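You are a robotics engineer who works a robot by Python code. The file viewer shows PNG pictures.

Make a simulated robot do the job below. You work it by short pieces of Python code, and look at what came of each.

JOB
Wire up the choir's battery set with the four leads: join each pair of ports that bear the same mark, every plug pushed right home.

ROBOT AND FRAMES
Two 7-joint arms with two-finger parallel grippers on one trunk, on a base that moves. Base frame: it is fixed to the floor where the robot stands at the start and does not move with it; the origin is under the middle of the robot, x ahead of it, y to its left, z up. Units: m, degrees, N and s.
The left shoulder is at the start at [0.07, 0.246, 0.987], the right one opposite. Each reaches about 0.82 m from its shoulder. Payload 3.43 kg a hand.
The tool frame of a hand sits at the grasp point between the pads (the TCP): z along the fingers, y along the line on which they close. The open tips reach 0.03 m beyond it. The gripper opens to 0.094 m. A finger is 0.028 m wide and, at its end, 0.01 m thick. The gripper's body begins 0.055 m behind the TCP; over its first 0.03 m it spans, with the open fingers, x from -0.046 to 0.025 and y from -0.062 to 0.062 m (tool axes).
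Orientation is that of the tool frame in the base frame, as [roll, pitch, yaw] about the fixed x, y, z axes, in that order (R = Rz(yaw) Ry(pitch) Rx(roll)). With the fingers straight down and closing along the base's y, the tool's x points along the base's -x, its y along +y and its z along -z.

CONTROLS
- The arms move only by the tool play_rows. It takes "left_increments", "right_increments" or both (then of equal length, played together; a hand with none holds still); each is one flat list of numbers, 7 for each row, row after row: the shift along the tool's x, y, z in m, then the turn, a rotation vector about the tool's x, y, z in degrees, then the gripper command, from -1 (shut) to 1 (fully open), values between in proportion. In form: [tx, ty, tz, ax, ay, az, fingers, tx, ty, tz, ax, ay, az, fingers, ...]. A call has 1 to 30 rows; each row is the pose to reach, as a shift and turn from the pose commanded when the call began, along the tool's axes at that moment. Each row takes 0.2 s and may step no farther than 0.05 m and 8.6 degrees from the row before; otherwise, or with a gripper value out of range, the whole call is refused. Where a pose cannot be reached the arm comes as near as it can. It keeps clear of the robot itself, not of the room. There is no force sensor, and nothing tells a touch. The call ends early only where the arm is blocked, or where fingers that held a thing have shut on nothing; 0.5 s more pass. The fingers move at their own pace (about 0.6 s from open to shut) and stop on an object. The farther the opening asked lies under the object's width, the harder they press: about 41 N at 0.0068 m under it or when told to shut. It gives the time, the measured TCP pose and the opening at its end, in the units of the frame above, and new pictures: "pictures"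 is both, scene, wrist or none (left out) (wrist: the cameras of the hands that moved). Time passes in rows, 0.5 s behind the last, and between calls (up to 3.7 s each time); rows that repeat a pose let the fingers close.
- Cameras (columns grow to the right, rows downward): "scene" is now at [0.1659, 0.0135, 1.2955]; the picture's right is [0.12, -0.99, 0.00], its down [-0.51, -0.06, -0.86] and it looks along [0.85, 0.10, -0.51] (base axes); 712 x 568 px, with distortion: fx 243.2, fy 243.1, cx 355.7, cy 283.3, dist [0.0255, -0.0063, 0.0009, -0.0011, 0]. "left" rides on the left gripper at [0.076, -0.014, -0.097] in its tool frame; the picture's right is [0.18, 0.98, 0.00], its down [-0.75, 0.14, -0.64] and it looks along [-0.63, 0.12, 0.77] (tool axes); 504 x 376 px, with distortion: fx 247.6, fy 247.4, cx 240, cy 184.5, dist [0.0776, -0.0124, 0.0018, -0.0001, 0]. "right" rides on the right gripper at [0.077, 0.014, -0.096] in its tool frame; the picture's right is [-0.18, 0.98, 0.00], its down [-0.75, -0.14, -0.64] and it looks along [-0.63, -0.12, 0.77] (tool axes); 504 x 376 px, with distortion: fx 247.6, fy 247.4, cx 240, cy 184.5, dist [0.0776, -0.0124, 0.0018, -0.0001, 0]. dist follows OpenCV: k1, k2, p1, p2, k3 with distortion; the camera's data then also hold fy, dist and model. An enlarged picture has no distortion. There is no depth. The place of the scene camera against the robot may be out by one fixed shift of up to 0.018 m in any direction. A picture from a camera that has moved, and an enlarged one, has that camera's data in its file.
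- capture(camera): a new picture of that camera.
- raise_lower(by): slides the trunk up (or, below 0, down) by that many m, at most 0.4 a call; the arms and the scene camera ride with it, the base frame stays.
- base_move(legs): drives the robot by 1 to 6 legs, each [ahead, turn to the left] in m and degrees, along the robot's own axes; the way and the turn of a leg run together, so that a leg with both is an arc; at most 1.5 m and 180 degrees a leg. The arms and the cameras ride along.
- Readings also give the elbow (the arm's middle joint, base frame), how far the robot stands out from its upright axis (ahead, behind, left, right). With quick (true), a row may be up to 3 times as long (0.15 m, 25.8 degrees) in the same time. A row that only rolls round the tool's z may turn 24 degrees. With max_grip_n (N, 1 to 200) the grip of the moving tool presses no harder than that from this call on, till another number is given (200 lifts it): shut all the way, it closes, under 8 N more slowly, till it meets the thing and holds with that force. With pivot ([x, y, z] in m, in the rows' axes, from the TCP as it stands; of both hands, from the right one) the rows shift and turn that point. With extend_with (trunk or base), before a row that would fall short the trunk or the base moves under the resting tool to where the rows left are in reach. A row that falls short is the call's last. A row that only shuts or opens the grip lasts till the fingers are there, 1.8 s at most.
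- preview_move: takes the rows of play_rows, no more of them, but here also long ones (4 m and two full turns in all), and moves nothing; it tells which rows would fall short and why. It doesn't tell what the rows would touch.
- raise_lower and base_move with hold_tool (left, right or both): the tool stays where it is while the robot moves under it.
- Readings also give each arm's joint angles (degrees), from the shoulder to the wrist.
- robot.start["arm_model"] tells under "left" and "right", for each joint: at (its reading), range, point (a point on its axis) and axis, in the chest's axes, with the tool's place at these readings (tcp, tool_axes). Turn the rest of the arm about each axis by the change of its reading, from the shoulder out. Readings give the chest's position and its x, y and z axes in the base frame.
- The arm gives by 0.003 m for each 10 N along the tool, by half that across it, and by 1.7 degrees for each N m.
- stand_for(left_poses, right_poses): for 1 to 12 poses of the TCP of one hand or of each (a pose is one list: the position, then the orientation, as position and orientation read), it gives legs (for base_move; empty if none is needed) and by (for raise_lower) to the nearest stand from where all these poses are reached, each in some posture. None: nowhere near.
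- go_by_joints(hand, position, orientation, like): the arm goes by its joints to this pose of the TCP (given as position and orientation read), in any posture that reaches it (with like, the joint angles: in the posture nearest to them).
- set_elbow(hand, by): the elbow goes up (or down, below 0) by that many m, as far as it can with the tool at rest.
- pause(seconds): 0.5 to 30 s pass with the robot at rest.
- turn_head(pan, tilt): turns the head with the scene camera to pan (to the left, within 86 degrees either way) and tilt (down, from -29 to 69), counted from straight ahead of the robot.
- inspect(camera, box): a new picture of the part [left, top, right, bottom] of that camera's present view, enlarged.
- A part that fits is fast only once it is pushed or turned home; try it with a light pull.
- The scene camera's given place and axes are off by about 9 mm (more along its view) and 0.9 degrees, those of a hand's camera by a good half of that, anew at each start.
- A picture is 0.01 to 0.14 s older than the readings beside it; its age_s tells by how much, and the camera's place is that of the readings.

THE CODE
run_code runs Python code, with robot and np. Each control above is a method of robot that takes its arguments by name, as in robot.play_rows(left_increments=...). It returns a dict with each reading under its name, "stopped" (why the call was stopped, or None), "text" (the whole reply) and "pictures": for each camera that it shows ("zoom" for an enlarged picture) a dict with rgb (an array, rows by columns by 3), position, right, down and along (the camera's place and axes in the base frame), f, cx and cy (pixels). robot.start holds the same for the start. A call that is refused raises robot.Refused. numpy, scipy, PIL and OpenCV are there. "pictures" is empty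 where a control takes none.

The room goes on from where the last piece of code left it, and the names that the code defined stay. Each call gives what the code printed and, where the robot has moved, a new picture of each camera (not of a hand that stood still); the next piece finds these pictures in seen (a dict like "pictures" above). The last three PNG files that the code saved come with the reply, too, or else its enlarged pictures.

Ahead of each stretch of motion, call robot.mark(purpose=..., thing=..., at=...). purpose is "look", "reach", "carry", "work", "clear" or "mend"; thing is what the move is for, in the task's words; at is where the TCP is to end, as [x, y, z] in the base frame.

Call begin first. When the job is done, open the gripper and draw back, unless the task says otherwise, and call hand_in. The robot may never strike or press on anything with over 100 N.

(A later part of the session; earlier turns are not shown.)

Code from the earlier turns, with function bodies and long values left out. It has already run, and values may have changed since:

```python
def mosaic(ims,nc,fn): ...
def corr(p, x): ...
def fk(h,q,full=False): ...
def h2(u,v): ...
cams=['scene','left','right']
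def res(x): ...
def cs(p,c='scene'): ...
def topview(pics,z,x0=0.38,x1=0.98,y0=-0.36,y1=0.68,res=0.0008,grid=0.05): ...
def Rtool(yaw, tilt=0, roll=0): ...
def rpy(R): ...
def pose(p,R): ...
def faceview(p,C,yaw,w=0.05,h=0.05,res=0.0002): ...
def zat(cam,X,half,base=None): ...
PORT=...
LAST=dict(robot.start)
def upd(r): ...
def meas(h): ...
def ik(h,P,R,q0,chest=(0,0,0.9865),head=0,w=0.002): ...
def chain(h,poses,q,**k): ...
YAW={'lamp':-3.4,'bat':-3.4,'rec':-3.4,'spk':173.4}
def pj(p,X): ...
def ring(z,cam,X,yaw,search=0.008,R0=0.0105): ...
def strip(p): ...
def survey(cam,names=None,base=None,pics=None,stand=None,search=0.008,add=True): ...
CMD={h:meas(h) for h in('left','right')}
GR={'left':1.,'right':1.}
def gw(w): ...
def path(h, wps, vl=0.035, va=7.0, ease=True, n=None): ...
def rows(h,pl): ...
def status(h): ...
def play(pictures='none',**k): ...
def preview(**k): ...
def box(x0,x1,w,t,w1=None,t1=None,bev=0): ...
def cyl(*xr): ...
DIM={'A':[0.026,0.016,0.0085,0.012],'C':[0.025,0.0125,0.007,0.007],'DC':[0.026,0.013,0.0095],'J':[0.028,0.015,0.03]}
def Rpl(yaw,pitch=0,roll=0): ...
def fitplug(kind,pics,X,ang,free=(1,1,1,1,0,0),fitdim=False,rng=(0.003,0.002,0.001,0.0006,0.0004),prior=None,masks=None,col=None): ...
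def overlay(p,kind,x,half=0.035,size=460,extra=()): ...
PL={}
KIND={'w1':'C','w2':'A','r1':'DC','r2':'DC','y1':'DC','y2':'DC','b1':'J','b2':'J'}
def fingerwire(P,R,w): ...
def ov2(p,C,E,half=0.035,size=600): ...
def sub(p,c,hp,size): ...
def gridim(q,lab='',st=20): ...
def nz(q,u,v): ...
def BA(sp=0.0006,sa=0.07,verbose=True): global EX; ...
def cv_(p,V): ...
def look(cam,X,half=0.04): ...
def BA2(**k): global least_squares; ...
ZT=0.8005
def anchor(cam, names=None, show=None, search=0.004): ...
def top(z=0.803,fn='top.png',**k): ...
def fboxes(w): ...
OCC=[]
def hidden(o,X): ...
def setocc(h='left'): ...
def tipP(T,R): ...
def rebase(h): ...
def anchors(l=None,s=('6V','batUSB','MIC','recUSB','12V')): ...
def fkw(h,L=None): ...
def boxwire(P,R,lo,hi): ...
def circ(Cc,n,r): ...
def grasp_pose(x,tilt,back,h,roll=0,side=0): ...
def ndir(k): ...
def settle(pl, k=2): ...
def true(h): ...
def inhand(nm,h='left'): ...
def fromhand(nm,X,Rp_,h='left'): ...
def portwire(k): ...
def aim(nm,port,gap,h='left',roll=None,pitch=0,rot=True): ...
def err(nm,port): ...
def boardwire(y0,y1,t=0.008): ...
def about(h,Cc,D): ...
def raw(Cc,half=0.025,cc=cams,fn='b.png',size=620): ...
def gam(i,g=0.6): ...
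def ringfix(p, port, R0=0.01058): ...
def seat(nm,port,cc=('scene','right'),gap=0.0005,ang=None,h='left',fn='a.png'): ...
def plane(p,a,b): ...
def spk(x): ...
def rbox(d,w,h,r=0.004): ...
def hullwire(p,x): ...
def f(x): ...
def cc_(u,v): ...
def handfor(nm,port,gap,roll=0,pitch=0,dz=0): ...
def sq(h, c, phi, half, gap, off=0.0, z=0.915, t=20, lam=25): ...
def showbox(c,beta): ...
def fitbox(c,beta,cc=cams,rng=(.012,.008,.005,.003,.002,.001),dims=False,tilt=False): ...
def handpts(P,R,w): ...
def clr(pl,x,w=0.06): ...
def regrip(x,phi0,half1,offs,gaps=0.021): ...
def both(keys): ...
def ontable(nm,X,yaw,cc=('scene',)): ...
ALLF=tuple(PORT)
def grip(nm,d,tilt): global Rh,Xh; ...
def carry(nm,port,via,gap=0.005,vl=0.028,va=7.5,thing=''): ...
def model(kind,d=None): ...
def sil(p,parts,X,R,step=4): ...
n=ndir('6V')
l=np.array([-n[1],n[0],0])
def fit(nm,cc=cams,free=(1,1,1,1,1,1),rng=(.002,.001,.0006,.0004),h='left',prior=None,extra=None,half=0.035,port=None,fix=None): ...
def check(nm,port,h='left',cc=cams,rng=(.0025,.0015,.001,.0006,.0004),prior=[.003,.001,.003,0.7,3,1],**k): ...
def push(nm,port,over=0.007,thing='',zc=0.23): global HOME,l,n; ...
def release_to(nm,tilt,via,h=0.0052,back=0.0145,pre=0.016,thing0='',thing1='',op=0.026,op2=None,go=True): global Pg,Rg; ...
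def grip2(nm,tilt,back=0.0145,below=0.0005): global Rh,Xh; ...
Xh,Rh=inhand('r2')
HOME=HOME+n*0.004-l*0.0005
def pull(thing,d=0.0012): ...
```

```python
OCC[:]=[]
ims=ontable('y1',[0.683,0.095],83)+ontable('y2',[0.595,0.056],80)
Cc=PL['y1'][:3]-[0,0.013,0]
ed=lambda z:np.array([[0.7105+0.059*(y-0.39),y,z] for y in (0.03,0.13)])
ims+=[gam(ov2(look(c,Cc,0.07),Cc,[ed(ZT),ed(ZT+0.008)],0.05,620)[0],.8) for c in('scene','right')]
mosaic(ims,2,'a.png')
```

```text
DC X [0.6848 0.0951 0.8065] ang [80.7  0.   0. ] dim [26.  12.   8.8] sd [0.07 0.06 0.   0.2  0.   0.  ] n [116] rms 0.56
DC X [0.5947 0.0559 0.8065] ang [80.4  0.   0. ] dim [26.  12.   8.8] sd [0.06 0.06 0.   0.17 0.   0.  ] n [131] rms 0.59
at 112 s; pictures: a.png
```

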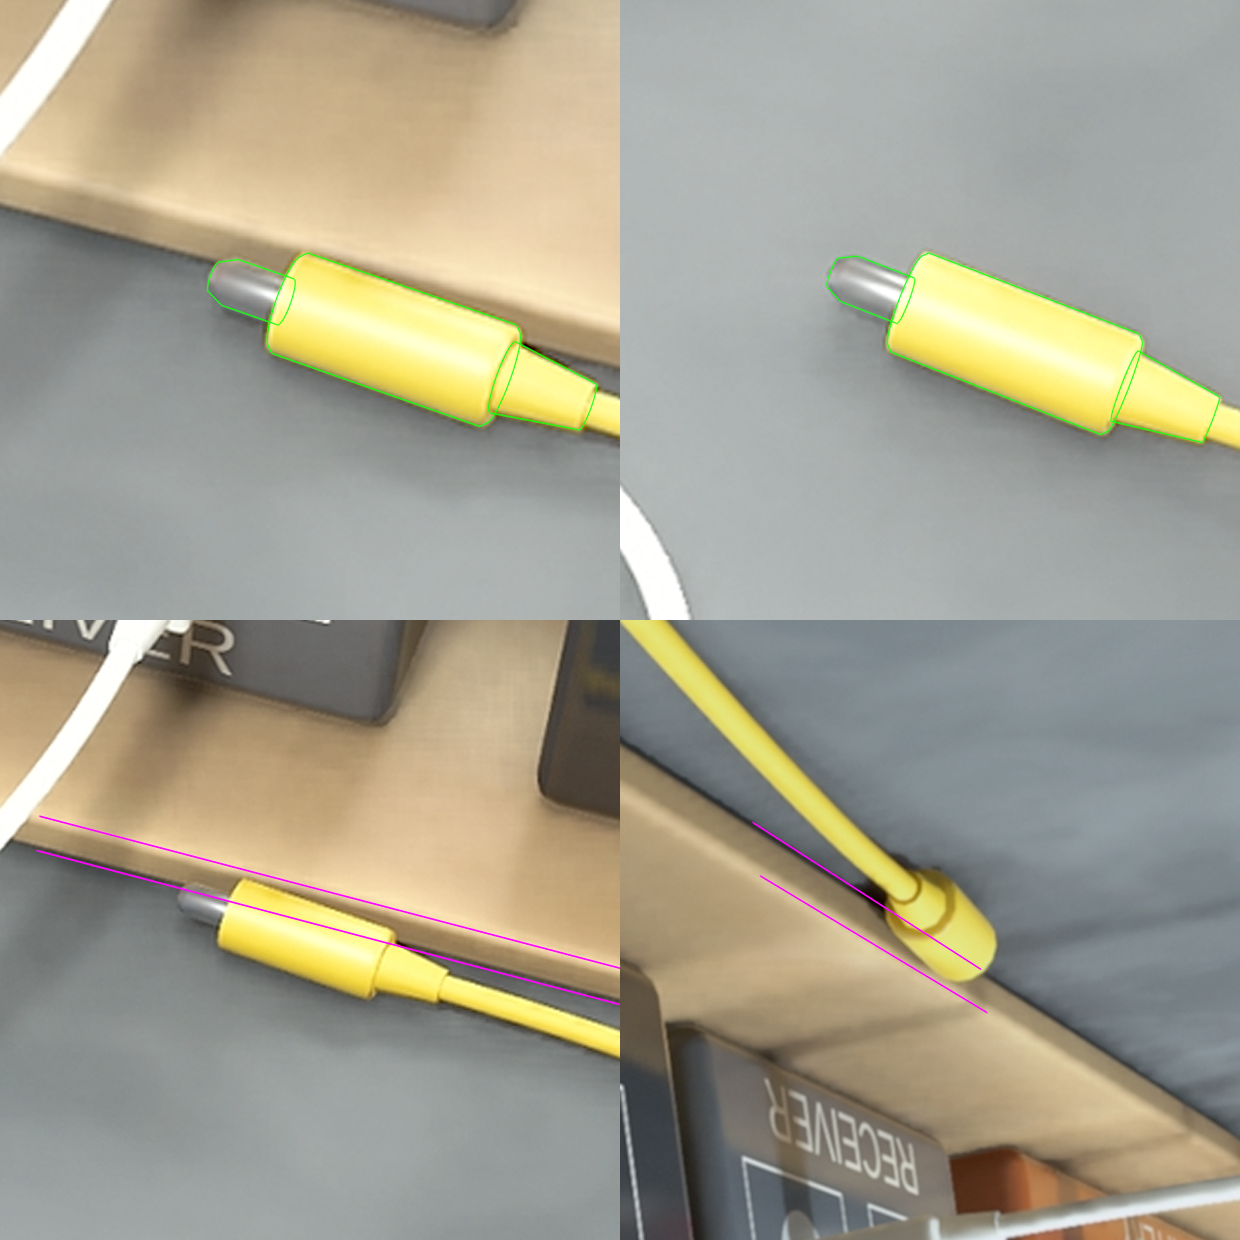

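```python
P0,R0=CMD['left']
Rn_=Rtool(-9,30);dn=np.array([np.cos(np.radians(-9)),np.sin(np.radians(-9)),0])
Cy=PL['y1'][:3]-Rpl(PL['y1'][3],0,0)[:,0]*0.018
Th=np.array([Cy[0],Cy[1],ZT+0.0148])+dn*0.021;Ph=tipP(Th,Rn_);print(Cy,Th,Ph)
op=gw(0.026)
_c,_g=CMD['left'],GR['left'];CMD['left']=(HOME-n*0.0012,R0);GR['left']=op
pl2=settle(path('left',[(HOME+[-0.016,0,0.025],R0,op),(np.array([0.685,0.46,0.92]),Rtool(-4,24),op),(np.array([0.665,0.12,0.925]),Rtool(-8,29),-0.96),(Ph+[-0.015,0.003,0.065],Rn_,-0.96),(Ph+[0,0,0.012],Rn_,-0.96)],vl=0.035,va=7.5))
CMD['left'],GR['left']=_c,_g
t=robot.preview_move(left_increments=rows('left',pl2))['text'];print(len(pl2),t)
if t.startswith('every row'):
    robot.mark(purpose='clear',thing='red plug in the lamp 6V port',at=P0.tolist())
    play(left=[(P0,R0,op)])
    robot.mark(purpose='reach',thing='yellow plug at the edge of the board',at=Ph.tolist())
    r=play(left=pl2)
```

```text
[0.6819 0.0773 0.8065] [0.7026 0.074  0.8153] [0.6878 0.0764 0.8413]
19 every row is in reach
left at [0.7319 0.5018 0.8772] off mm [ 1.3 -1.   2.1] deg [ 0.37 -0.02  0.05] w 0.0264 q [141.4, 48.9, 15.0, 71.3, -29.2, -61.9, 7.4] elb [0.3364, 0.4573, 1.1229] chest [0.1178, -0.0008, 0.9878] t 112.7
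["left joints allow a turn about the tool's z of: [190.0, -200.0]"]
left at [0.6881 0.0768 0.8538] off mm [0.3 0.4 0.5] deg [ 0.09 -0.01 -0.15] w 0.002 q [147.7, 1.1, 25.7, 103.3, -43.1, -28.6, 58.6] elb [0.3692, 0.2382, 1.2147] chest [0.1178, -0.0008, 0.9877] t 116.7
["left joints allow a turn about the tool's z of: [260.0, -120.0]"]
at 117 s; pictures: scene, left
```

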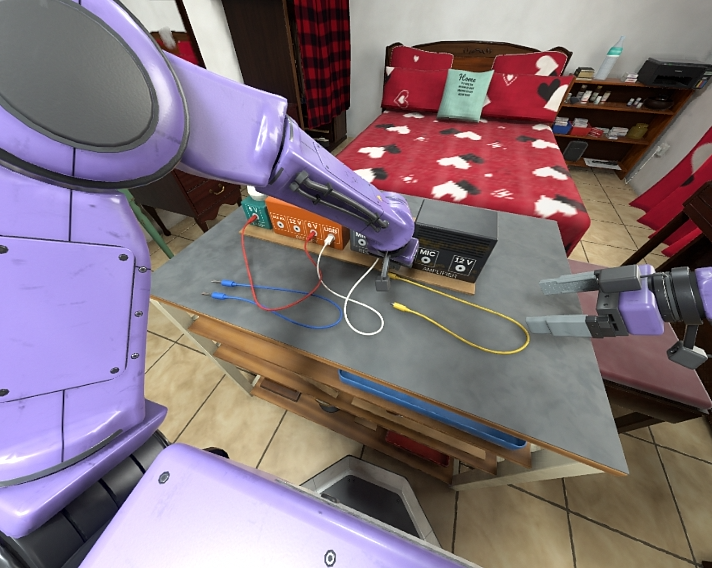

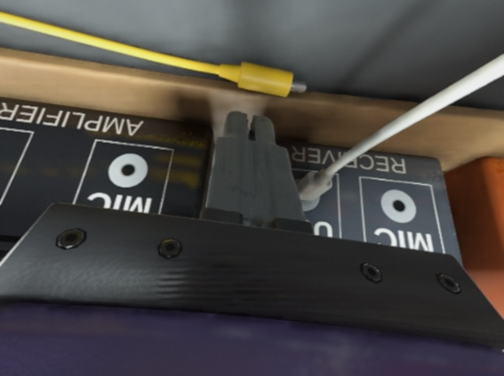

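```python
ALLF0=ALLF
ALLF=[k for k in ALLF0 if k!='lamp6V']
anchors(s=ALLF)
P,R=true('left');W=fingerwire(P,R,LAST['left_width'])
ims=[gam(ov2(look(c,Cy+[0.01,0,0.012],0.07),Cy+[0.01,0,0.012],W,0.045,620)[0],.7) for c in cams]
OCC[:]=[]
PORT['lamp6V']=np.array([0.7553,0.5014,0.85])
ims+=seat('r2','lamp6V',cc=('scene',),fn=None)
ims+=[gam(ov2(look('scene',PORT['lamp6V'],0.03),PORT['lamp6V'],[],0.022,620)[0],.6)]
mosaic(ims,3,'a.png')
```

```text
anchor left {'MIC': 72, 'ampMIC': 72} [-1.9  1.1  0.8] [ 0.05 -0.01  0.04] cost 6.3
anchor right {'ampMIC': 72, 'amp12V': 72} [-0.7  0.8 -0.1] [0.02 0.01 0.03] cost 1.8
anchor scene {'solar': 72, '12V': 72, '6V': 50, 'batUSB': 45, 'MIC': 72, 'ampMIC': 72, 'amp12V': 72} [ 0.1 -0.  -0. ] [-0.01 -0.01  0.02] cost 1.3
true [0.6879 0.077  0.8541] tip [0.7027 0.0747 0.8281] off [0.1 0.6 0.8]
ringfix [-0.45 -0.04] 68
DC X [0.7556 0.5015 0.85  ] ang [-2.3  0.2  0.2] dim [26.  12.   8.8] sd [0.36 0.3  0.26 0.74 0.64 0.  ] n [89] rms 0.45
r2 vs lamp6V: tip along 9.1 left 0.30 up -0.04 | shoulder along 0.30 left 0.13 up -0.01 | yaw 1.1 pitch 0.2 roll 0.2
at 117 s; pictures: a.png
```

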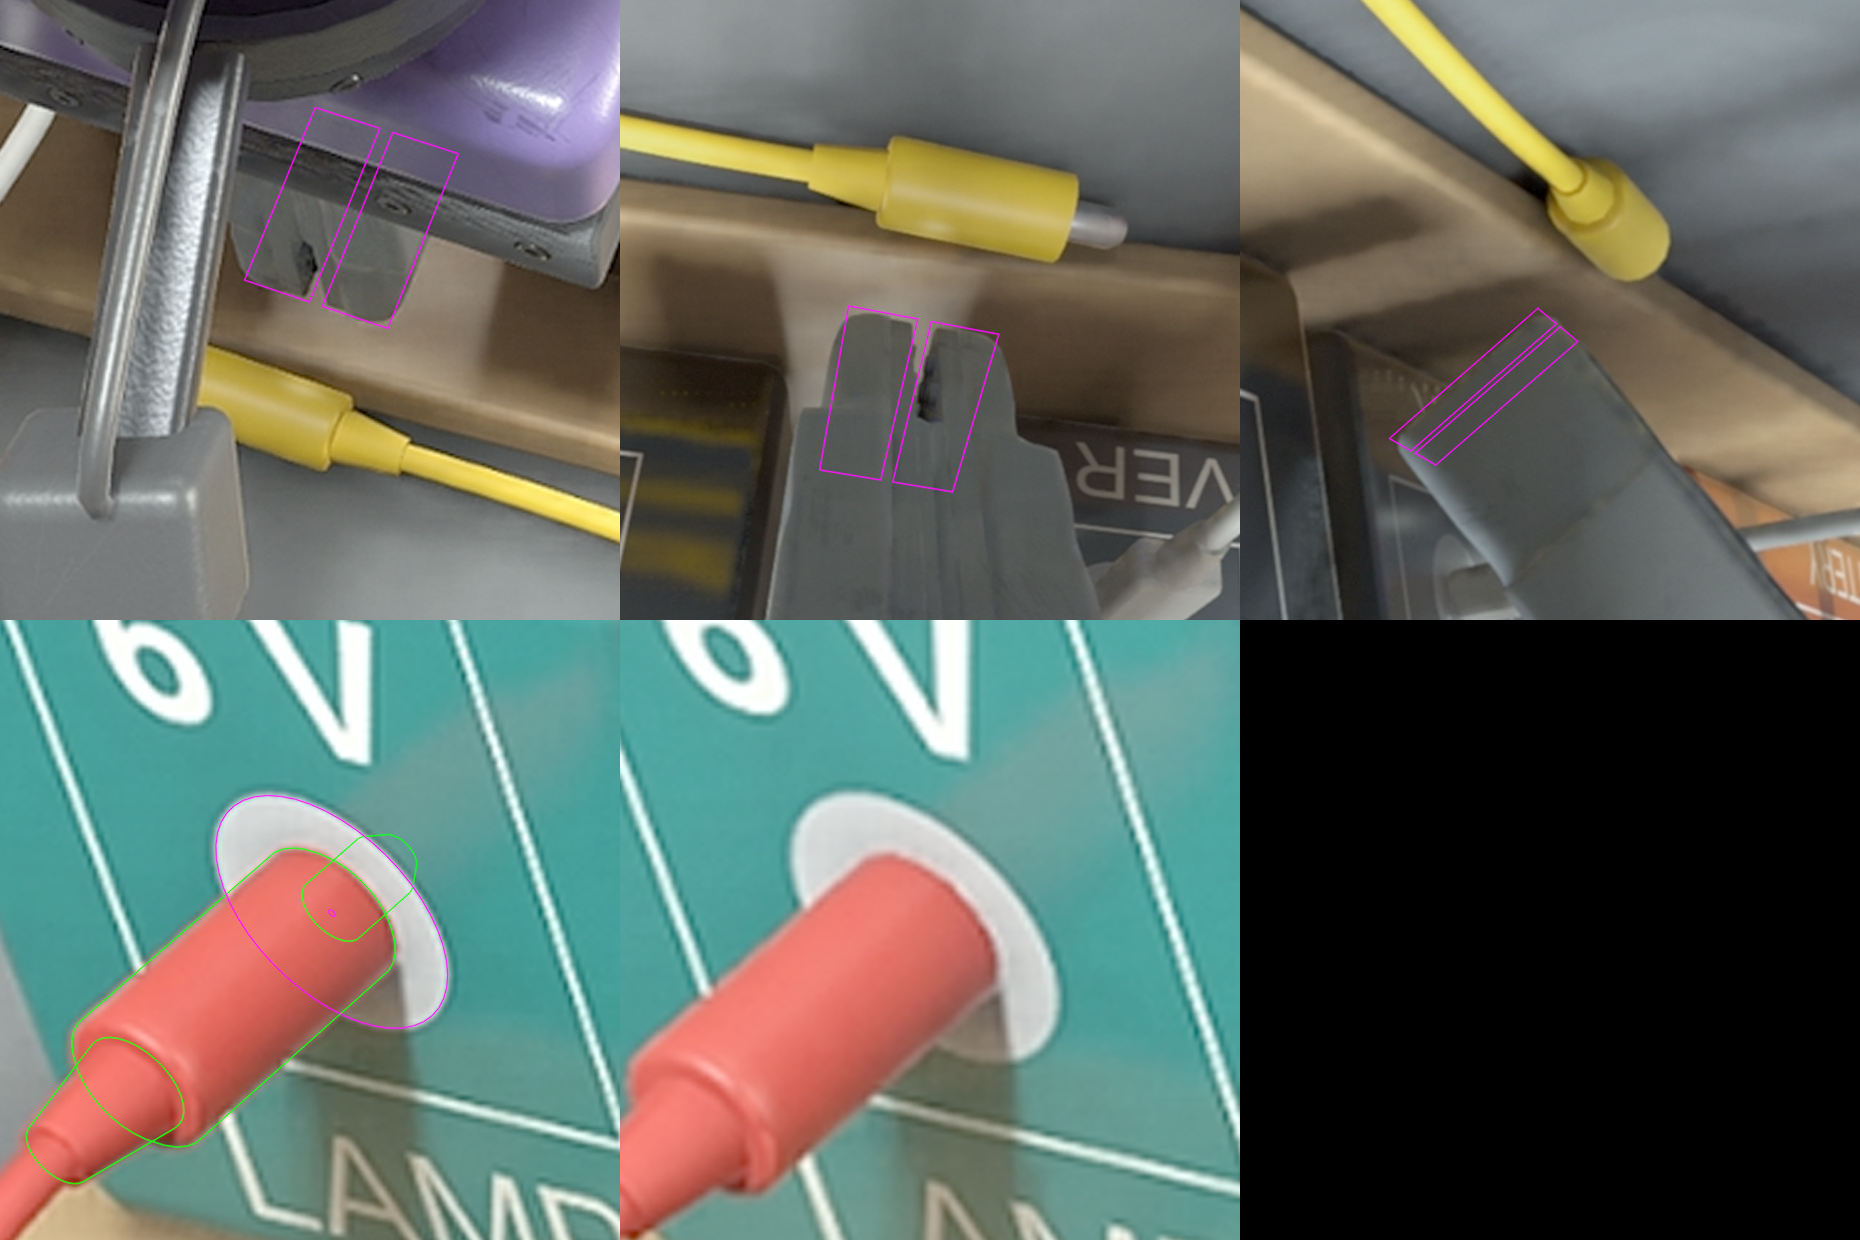

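```python
P1=Ph-[0,0,0.0008]
robot.mark(purpose='work',thing='draw the yellow plug clear of the board',at=(P1-dn*0.056-[0,0,0.005]).tolist())
g=GR['left']
pl=[(P1+[0,0.0005,0.005],Rn_,g),(P1+[0,0.001,0],Rn_,g)]+[(P1+[0,0.0015,-z]-dn*d,Rn_,g) for d,z in((0.003,0.0008),(0.009,0.003),(0.018,0.005),(0.03,0.005),(0.042,0.005),(0.052,0.005),(0.056,0.005))]
pl+=[(P1+[0,0.0015,0.003]-dn*0.054,Rn_,g),(P1+[0,0.0015,0.018]-dn*0.052,Rtool(-4,30),gw(0.012))]
preview(left=pl)
r=play(left=pl)
```

```text
11 every row is in reach
left at [0.6382 0.0848 0.8585] off mm [ 1.7 -1.2  0. ] deg [-0.09 -0.09  0.15] w 0.0117 q [157.8, -2.6, 24.7, 115.2, -43.2, -24.6, 68.0] elb [0.3238, 0.222, 1.2439] chest [0.118, -0.0006, 0.9881] t 119.6
["left joints allow a turn about the tool's z of: [270.0, -110.0]"]
at 120 s; pictures: scene, left
```

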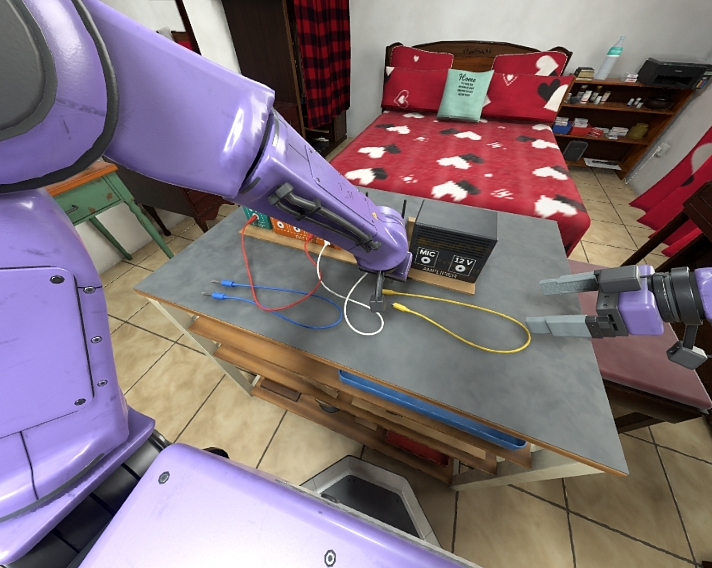

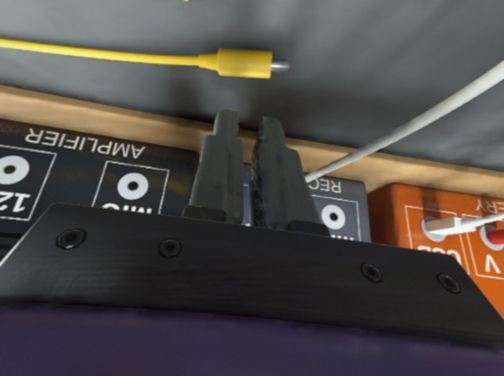

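```python
anchors(s=ALLF)
Cy2=Cy-dn*0.05
mosaic([gam(ov2(look(c,Cy2,0.09),Cy2,[ed(ZT)],0.07,620)[0],.7) for c in cams],3,'a.png')
```

```text
anchor left {'6V': 42, 'batUSB': 39, 'MIC': 72, 'ampMIC': 72, 'amp12V': 56} [-0.7  0.8  0.2] [ 0.03 -0.   -0.03] cost 2.3
anchor right {'recUSB': 43, 'MIC': 48, 'ampMIC': 72, 'amp12V': 72} [-0.3  0.9  0.4] [ 0.05 -0.01 -0.03] cost 2.3
anchor scene {'solar': 72, '12V': 45, 'ampMIC': 72, 'amp12V': 72} [0.1 0.  0. ] [-0.01 -0.01  0.  ] cost 0.2
true [0.6363 0.086  0.8584] tip [0.6513 0.0849 0.8324] off [-0.2 -0.  -0.1]
at 120 s; pictures: a.png
```

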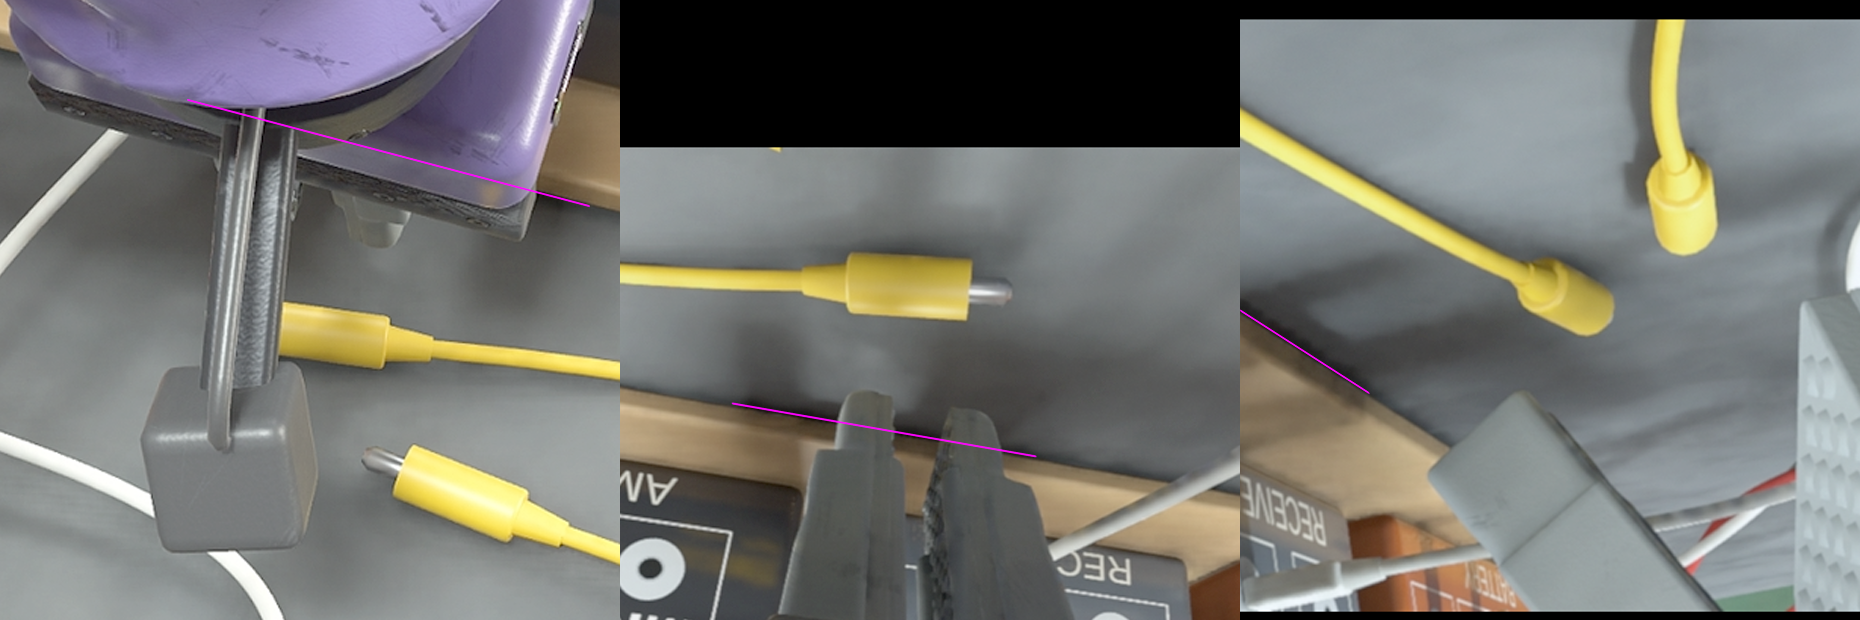

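```python
OCC[:]=[]
ims=ontable('y1',[0.63,0.091],93,cc=('left',));a=PL['y1'].copy()
ims+=ontable('y1',a[:2],a[3],cc=('scene',))
ims+=ontable('y1',a[:2],a[3],cc=cams)
mosaic(ims,3,'a.png')
Pg,Rg=grasp_pose(PL['y1'],25,0.0148,0.0062);print(Pg)
P0,R0=CMD['left'];op=gw(0.026)
pl=settle(path('left',[(tipP(np.array([0.638,0.078,0.835]),Rtool(45,27)),Rtool(45,27),op),(Pg+[0,0,0.016],Rg,op)],vl=0.03,va=8))
preview(left=pl)
```

```text
DC X [0.6251 0.0925 0.8065] ang [97.4  0.   0. ] dim [26.  12.   8.8] sd [0.05 0.04 0.   0.15 0.   0.  ] n [126] rms 0.52
DC X [0.6251 0.0931 0.8065] ang [97.3  0.   0. ] dim [26.  12.   8.8] sd [0.08 0.09 0.   0.2  0.   0.  ] n [108] rms 0.55
DC X [0.6253 0.0925 0.8065] ang [97.  0.  0.] dim [26.  12.   8.8] sd [0.04 0.04 0.   0.11 0.   0.  ] n [110, 118, 60] rms 0.53
[0.6287 0.0652 0.8339]
16 every row is in reach
at 120 s; pictures: scene, a.png
```

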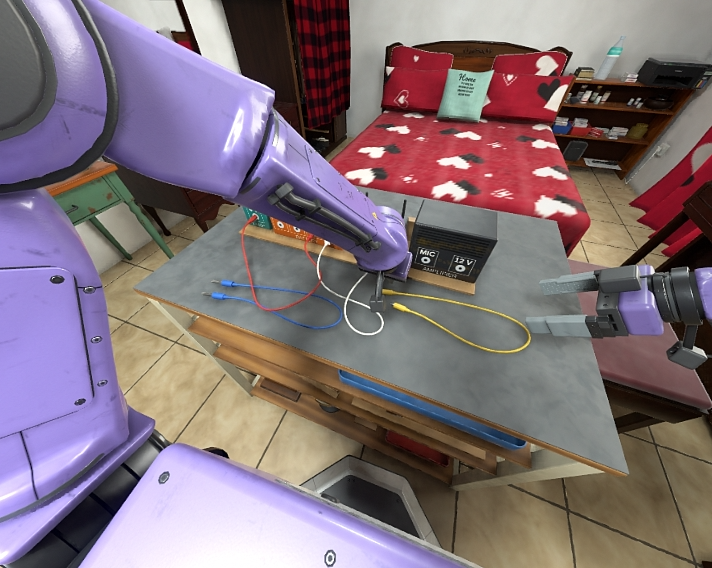

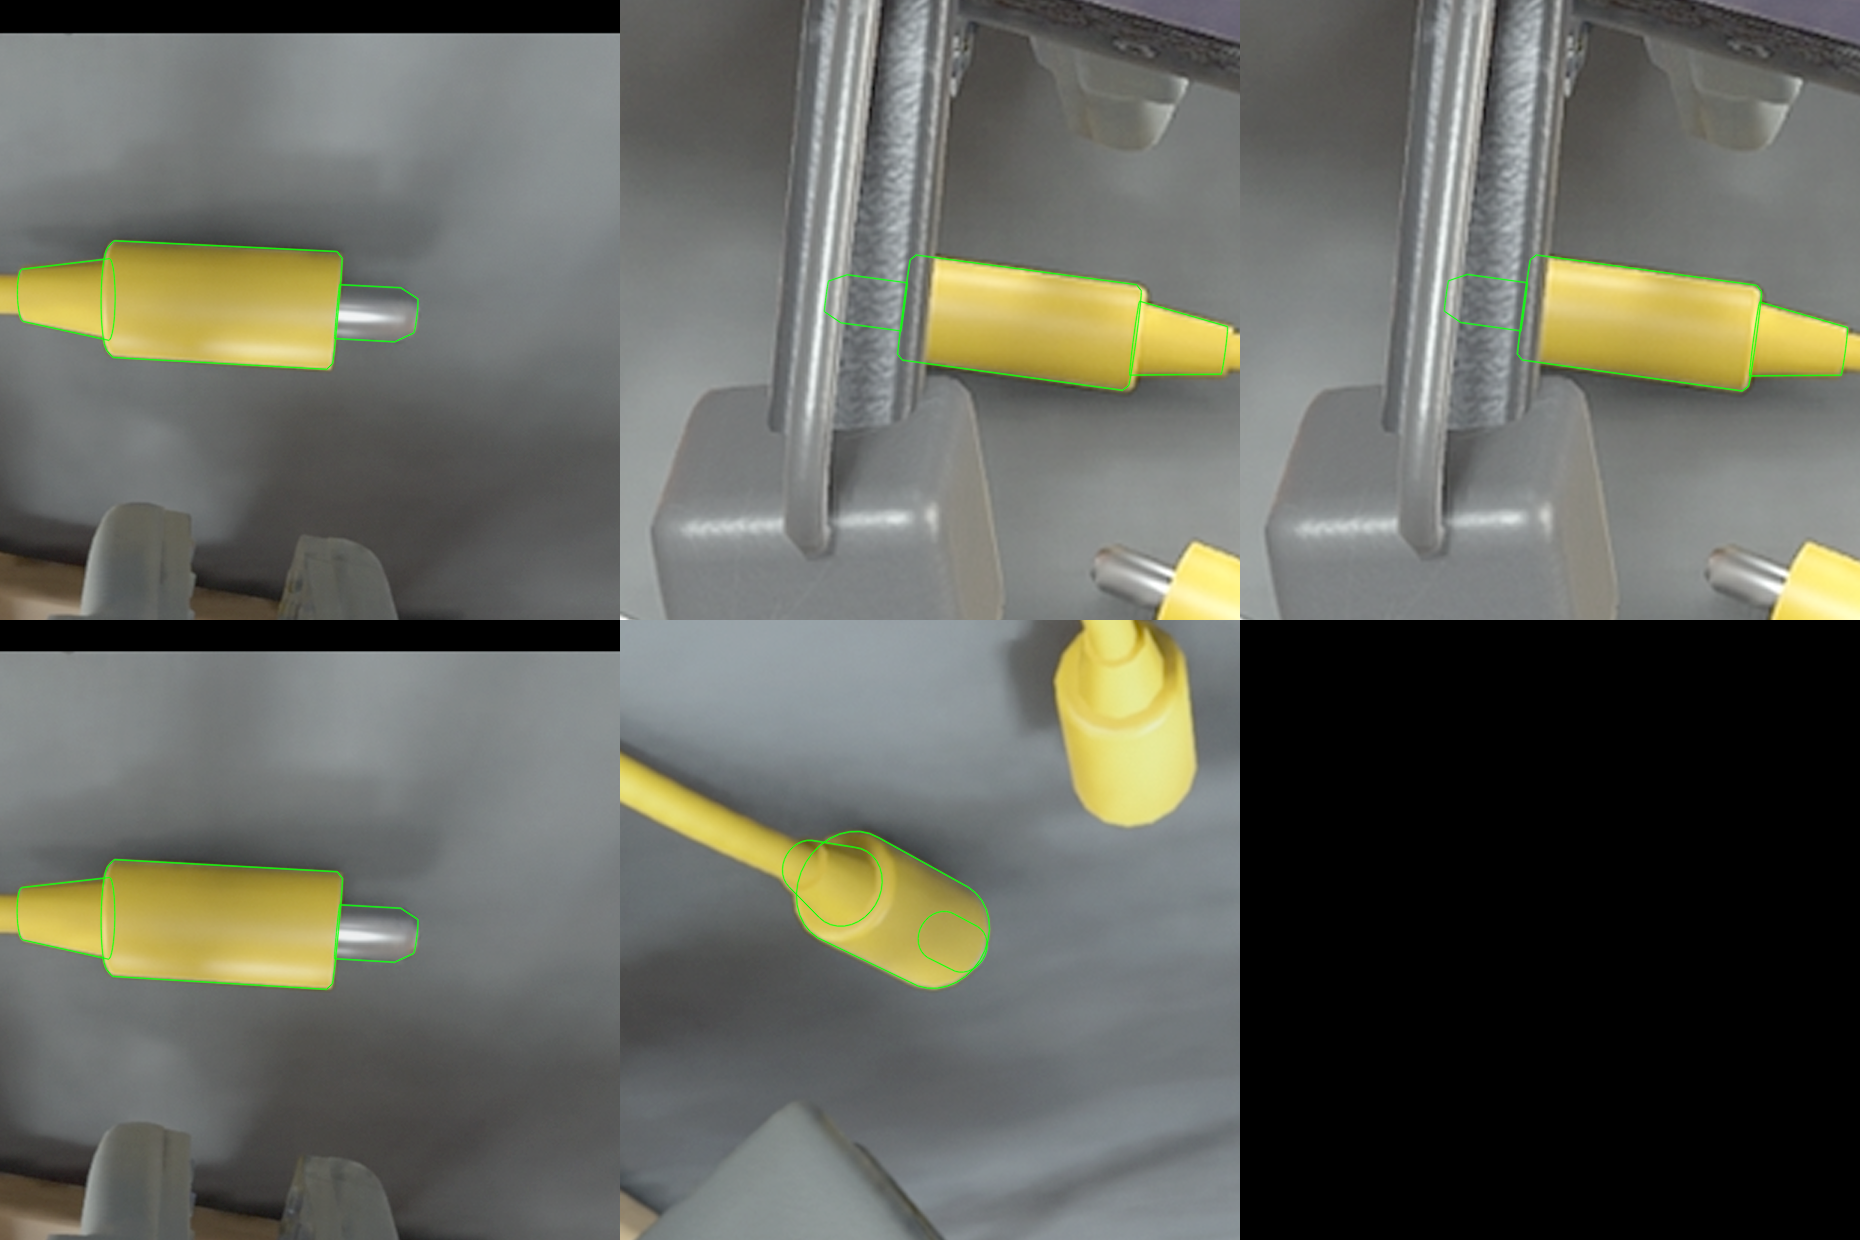

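```python
def setgrip(nm,tilt,back,h):
    global Xh,Rh
    Xh=Rtool(0,tilt,0).T@np.array([back,0,DIM[KIND[nm]][1]/2-h])+[0,0,0.03];Rh=Rtool(0,tilt,0).T
    return abs(LAST['left_width']-DIM[KIND[nm]][1]+0.001)<0.0025
Pg,Rg=grasp_pose(PL['y1'],25,0.0145,0.0048);op=gw(0.024)
robot.mark(purpose='reach',thing='first plug of the yellow lead',at=Pg.tolist())
pl=path('left',[(tipP(np.array([0.638,0.078,0.835]),Rtool(45,27)),Rtool(45,27),op),(Pg+[0,0,0.018],Rg,op)],vl=0.03,va=8)
pl+=[(Pg+[0,0,z],Rg,op) for z in(0.012,0.005,0.001,0)]+[(Pg,Rg,-1)]
r=play(left=pl)
ok=setgrip('y1',25,0.0145,0.0048);print(ok,Xh)
if ok: r=carry('y1','amp12V',[(np.array([0.643,0.05,0.875]),45),(np.array([0.65,-0.02,0.885]),5)],gap=0.006,thing='yellow plug to the amplifier 12V port')
```

```text
left at [0.6318 0.0644 0.8332] off mm [ 3.2 -1.1  0.7] deg [-0.1  -0.01  0.07] w 0.0102 q [136.2, -15.9, 26.9, 78.5, -2.2, -88.9, 166.8] elb [0.4, 0.1556, 1.1672] chest [0.1188, 0.0003, 0.9876] t 123.8
["left joints allow a turn about the tool's z of: [360.0, 0.0]"]
True [-0.0136  0.      0.035 ]
19
every row is in reach
left at [ 0.6698 -0.0686  0.8748] off mm [ 0.8 -0.4 -1.2] deg [-0.17  0.11  0.02] w 0.0102 q [129.8, -2.9, 54.0, 82.6, -48.6, -65.6, 88.5] elb [0.4219, 0.2063, 1.1562] chest [0.1191, -0.0002, 0.9876] t 127.9
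["left joints allow a turn about the tool's z of: [280.0, -100.0]"]
at 128 s; pictures: scene, left
```

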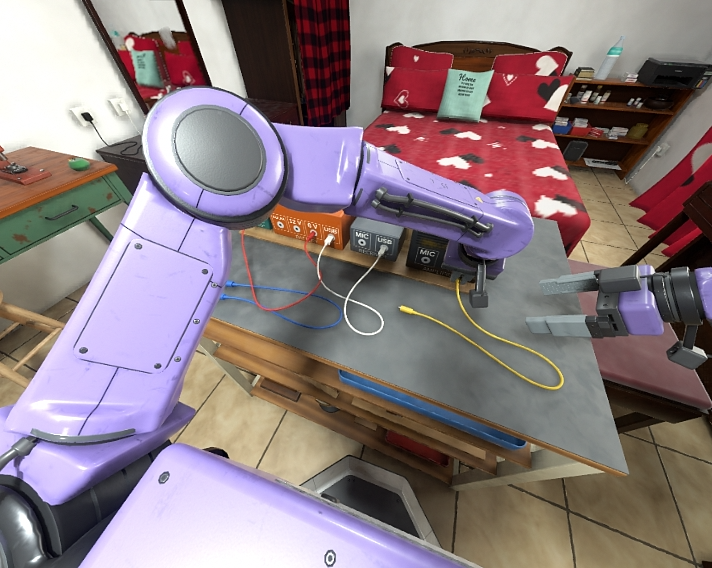

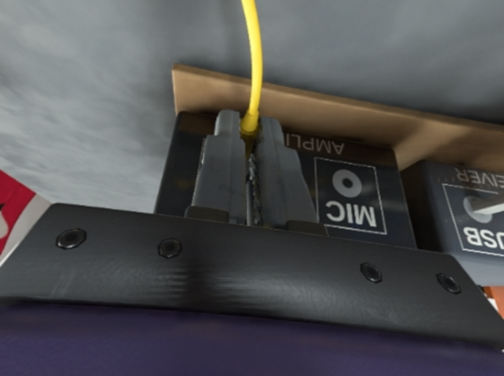

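```python
check('y1','amp12V',rng=(.002,.0015,.001,.0006,.0004),fix=(),prior=[.003,.0007,.003,0.5,1.0,1])
```

```text
anchor left {'recUSB': 43, 'ampMIC': 71} [-0.7  0.9  0.3] [ 0.03 -0.    0.04] cost 1.7
anchor right {'MIC': 49, 'amp12V': 65} [-0.3  0.8  0.5] [ 0.05 -0.01 -0.02] cost 2.2
anchor scene {'solar': 72, '12V': 72, '6V': 50, 'batUSB': 44, 'recUSB': 53, 'MIC': 72, 'ampMIC': 72} [ 0.3  0.1 -0.1] [-0.02 -0.01  0.02] cost 1.5
true [ 0.6696 -0.0669  0.8741] tip [ 0.6822 -0.0677  0.8469] off [ 0.6  1.3 -1.9]
y1 vs amp12V: tip along -5.5 left 1.43 up -1.98 | shoulder along -14.34 left 1.40 up -1.96 | yaw 0.2 pitch 0.1 roll 0.0
DC X [ 0.697  -0.0686  0.8485] ang [-3.1 -0.9  0. ] dim [26.  12.   8.8] sd [0.12 0.15 0.08 0.28 0.15 0.  ] n [9, 14, 38] rms 0.52
y1 vs amp12V: tip along -5.2 left 1.42 up -1.33 | shoulder along -13.98 left 1.36 up -1.47 | yaw 0.4 pitch -0.9 roll 0.0
in hand [-14.2  -0.   34.8] axis [-0.9138  0.0038  0.4061] tip centre behind shoulder 14.9 tip h 46.4
at 128 s; pictures: a.png
```

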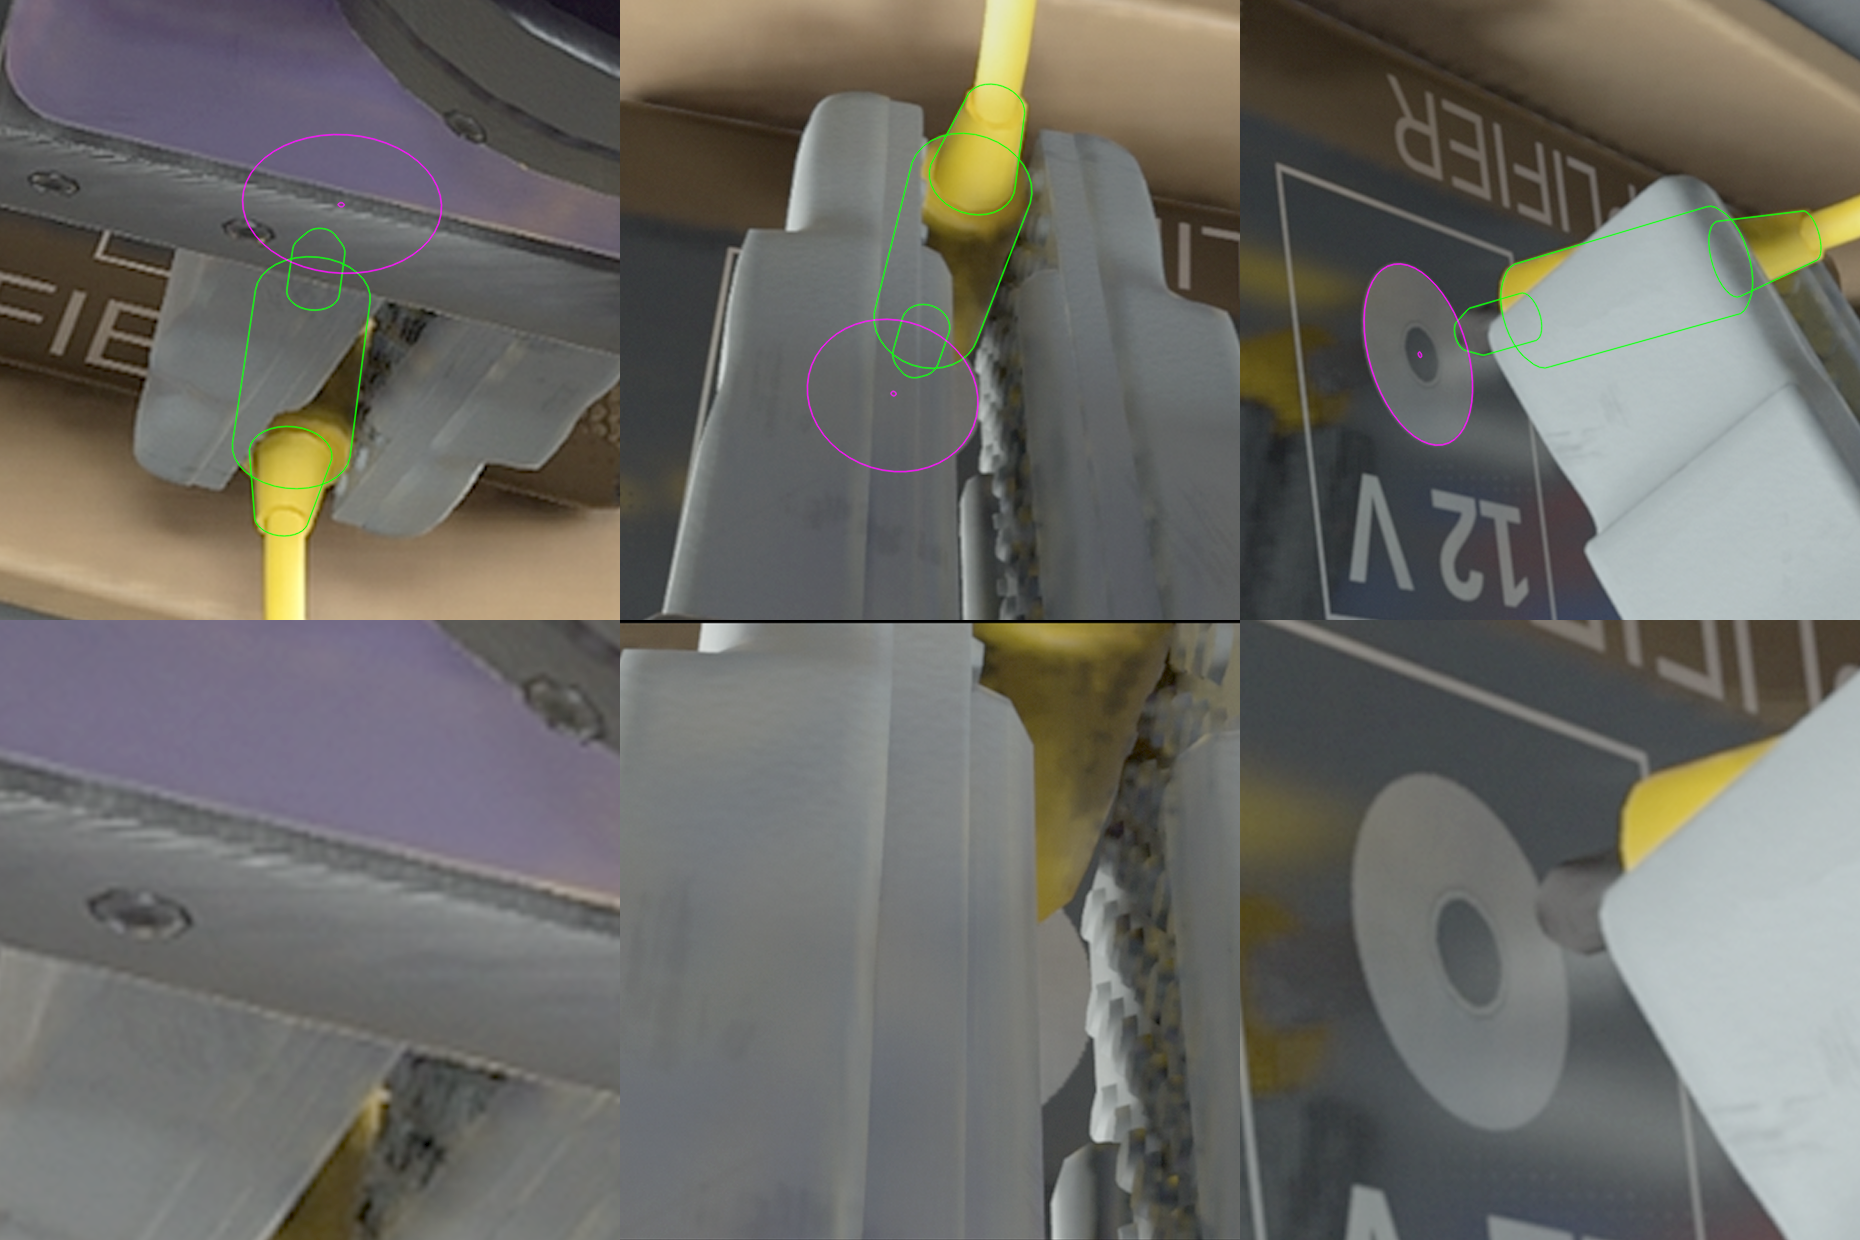

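```python
PL['y1'][3]=YAW['amp']+0.2;PL['y1'][4]=-0.5
Xh,Rh=inhand('y1')
r=push('y1','amp12V',over=0.007,thing='yellow plug into the amplifier 12V port')
```

```text
in hand [-14.2  -0.   34.8] axis [-0.9107  0.0007  0.413 ] tip centre behind shoulder 14.9 tip h 46.4
left at [ 0.6846 -0.0711  0.8768] off mm [-5.5 -0.3  0.7] deg [ 0.22  0.49 -0.12] w 0.0102 q [127.2, -4.0, 54.1, 76.9, -46.3, -67.7, 84.6] elb [0.4316, 0.1993, 1.1483] chest [0.1173, -0.0004, 0.9868] t 130.2
["left joints allow a turn about the tool's z of: [270.0, -100.0]"]
at 130 s; pictures: scene, left
```

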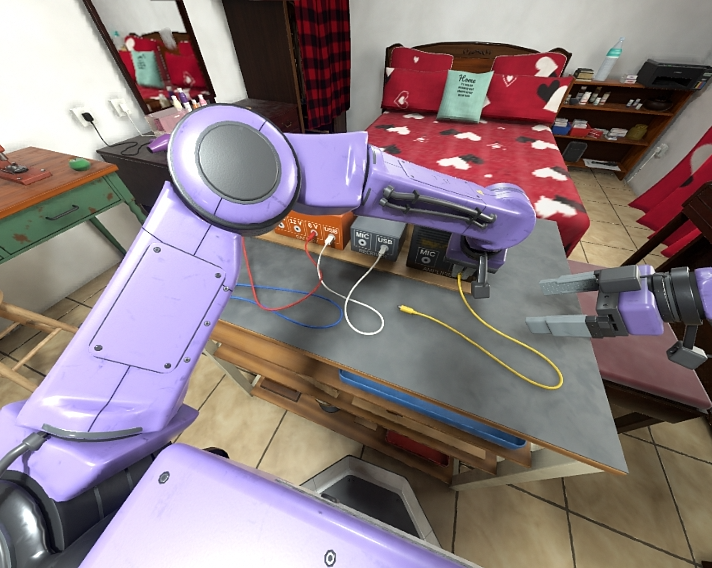

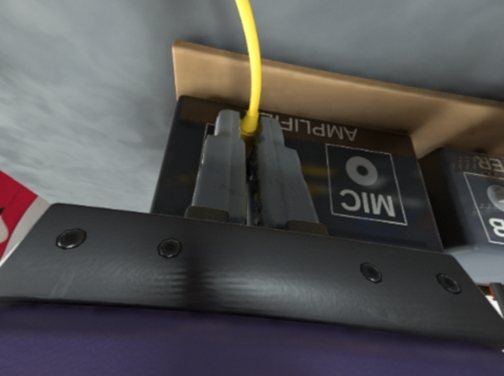

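```python
check('y1','amp12V',rng=(.0015,.001,.0006,.0004),fix=(),prior=[.003,.0007,.003,0.5,1.0,1])
```

```text
anchor left {'ampMIC': 68} [-1.   0.7 -0.8] [-0.    0.03  0.03] cost 2.6
anchor right {'lamp6V': 45, 'recUSB': 43, 'MIC': 48} [ 0.6 -0.1  0.5] [ 0.03 -0.03 -0.06] cost 1.3
anchor scene {'solar': 45, '12V': 72, '6V': 50, 'batUSB': 44, 'recUSB': 53, 'MIC': 72, 'ampMIC': 72} [ 0.3  0.1 -0.1] [-0.03 -0.01  0.02] cost 0.8
true [ 0.6841 -0.0688  0.8765] tip [ 0.6964 -0.0695  0.8491] off [-5.9  2.   0.4]
y1 vs amp12V: tip along 9.1 left 0.19 up 0.54 | shoulder along 0.30 left 0.24 up 0.58 | yaw -0.3 pitch 0.3 roll 0.2
DC X [ 0.7117 -0.0708  0.8502] ang [-4.1  1.2  0.2] dim [26.  12.   8.8] sd [0.14 0.2  0.13 0.37 0.25 0.  ] n [5, 14, 25] rms 0.54
y1 vs amp12V: tip along 9.6 left -0.06 up -0.00 | shoulder along 0.84 left 0.04 up 0.19 | yaw -0.6 pitch 1.2 roll 0.2
in hand [-14.5  -0.2  35.3] axis [-0.9038 -0.0053  0.4278] tip centre behind shoulder 15.4 tip h 48.6
at 130 s; pictures: a.png
```

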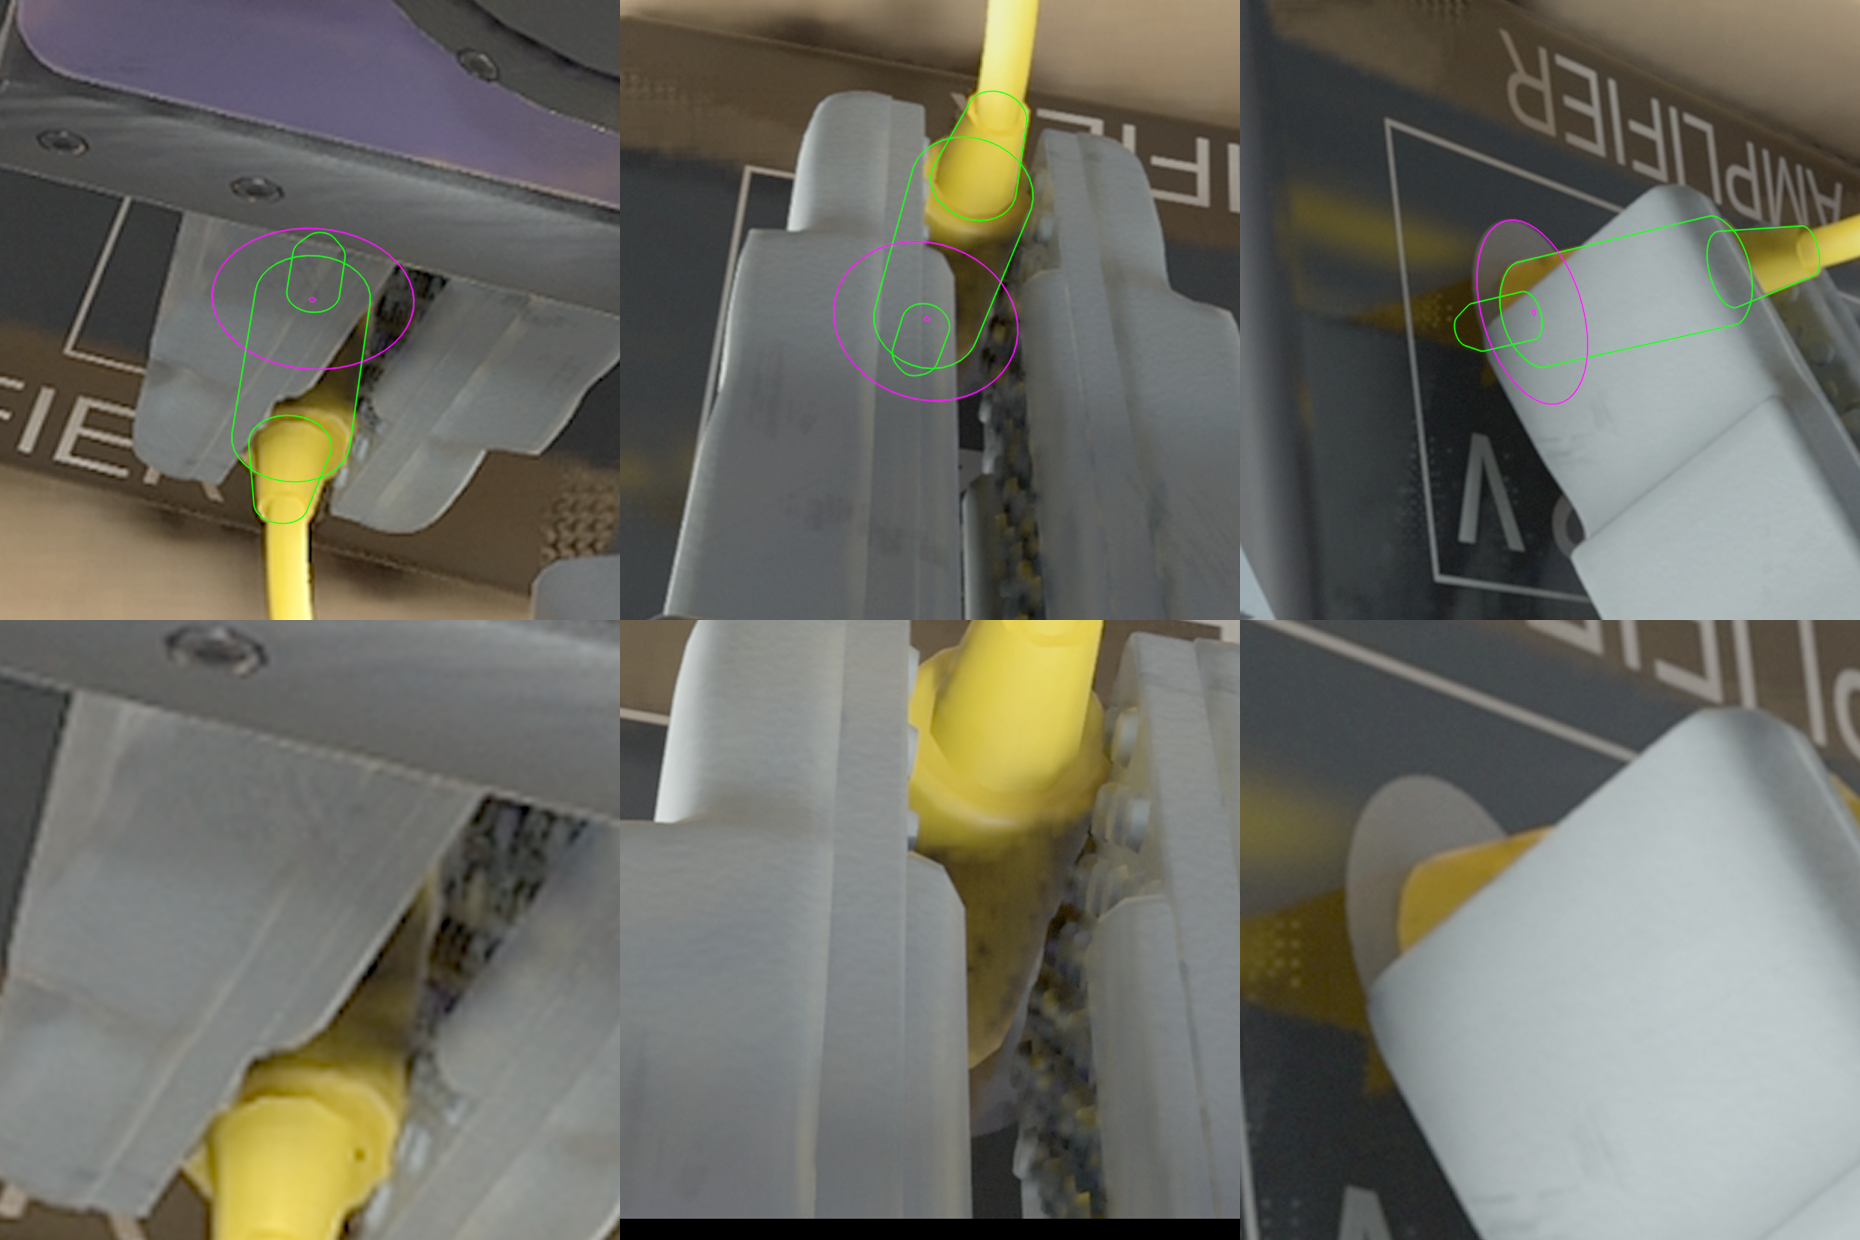

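```python
ims=fit('y1',cc=('right','left'),rng=(.001,.0006,.0004),extra=portwire('amp12V'),half=0.025,prior=[.003,.0003,.0005,0.5,1.0,1],port='amp12V',fix=('right',));err('y1','amp12V')
HOME=HOME+n*0.0006
r=pull('yellow plug in the amplifier 12V port',0.0014)
```

```text
ringfix [ 0.75 -0.25] 35
DC X [ 0.7114 -0.0708  0.8501] ang [-4.1  1.3  0.2] dim [26.  12.   8.8] sd [0.13 0.17 0.11 0.32 0.21 0.  ] n [28, 12] rms 0.29
y1 vs amp12V: tip along 9.3 left -0.04 up -0.06 | shoulder along 0.54 left 0.06 up 0.15 | yaw -0.6 pitch 1.3 roll 0.2
left at [ 0.6843 -0.071   0.8765] off mm [ 2.  -0.7 -1.2] deg [-0.01 -0.2  -0.2 ] w 0.0102 q [128.2, -3.7, 53.8, 78.5, -47.2, -66.5, 85.4] elb [0.4249, 0.2028, 1.1489] chest [0.1198, -0.0003, 0.9869] t 131.2
["left joints allow a turn about the tool's z of: [270.0, -100.0]"]
at 131 s; pictures: scene, 1777_zoom.png, 1779_zoom.png
```

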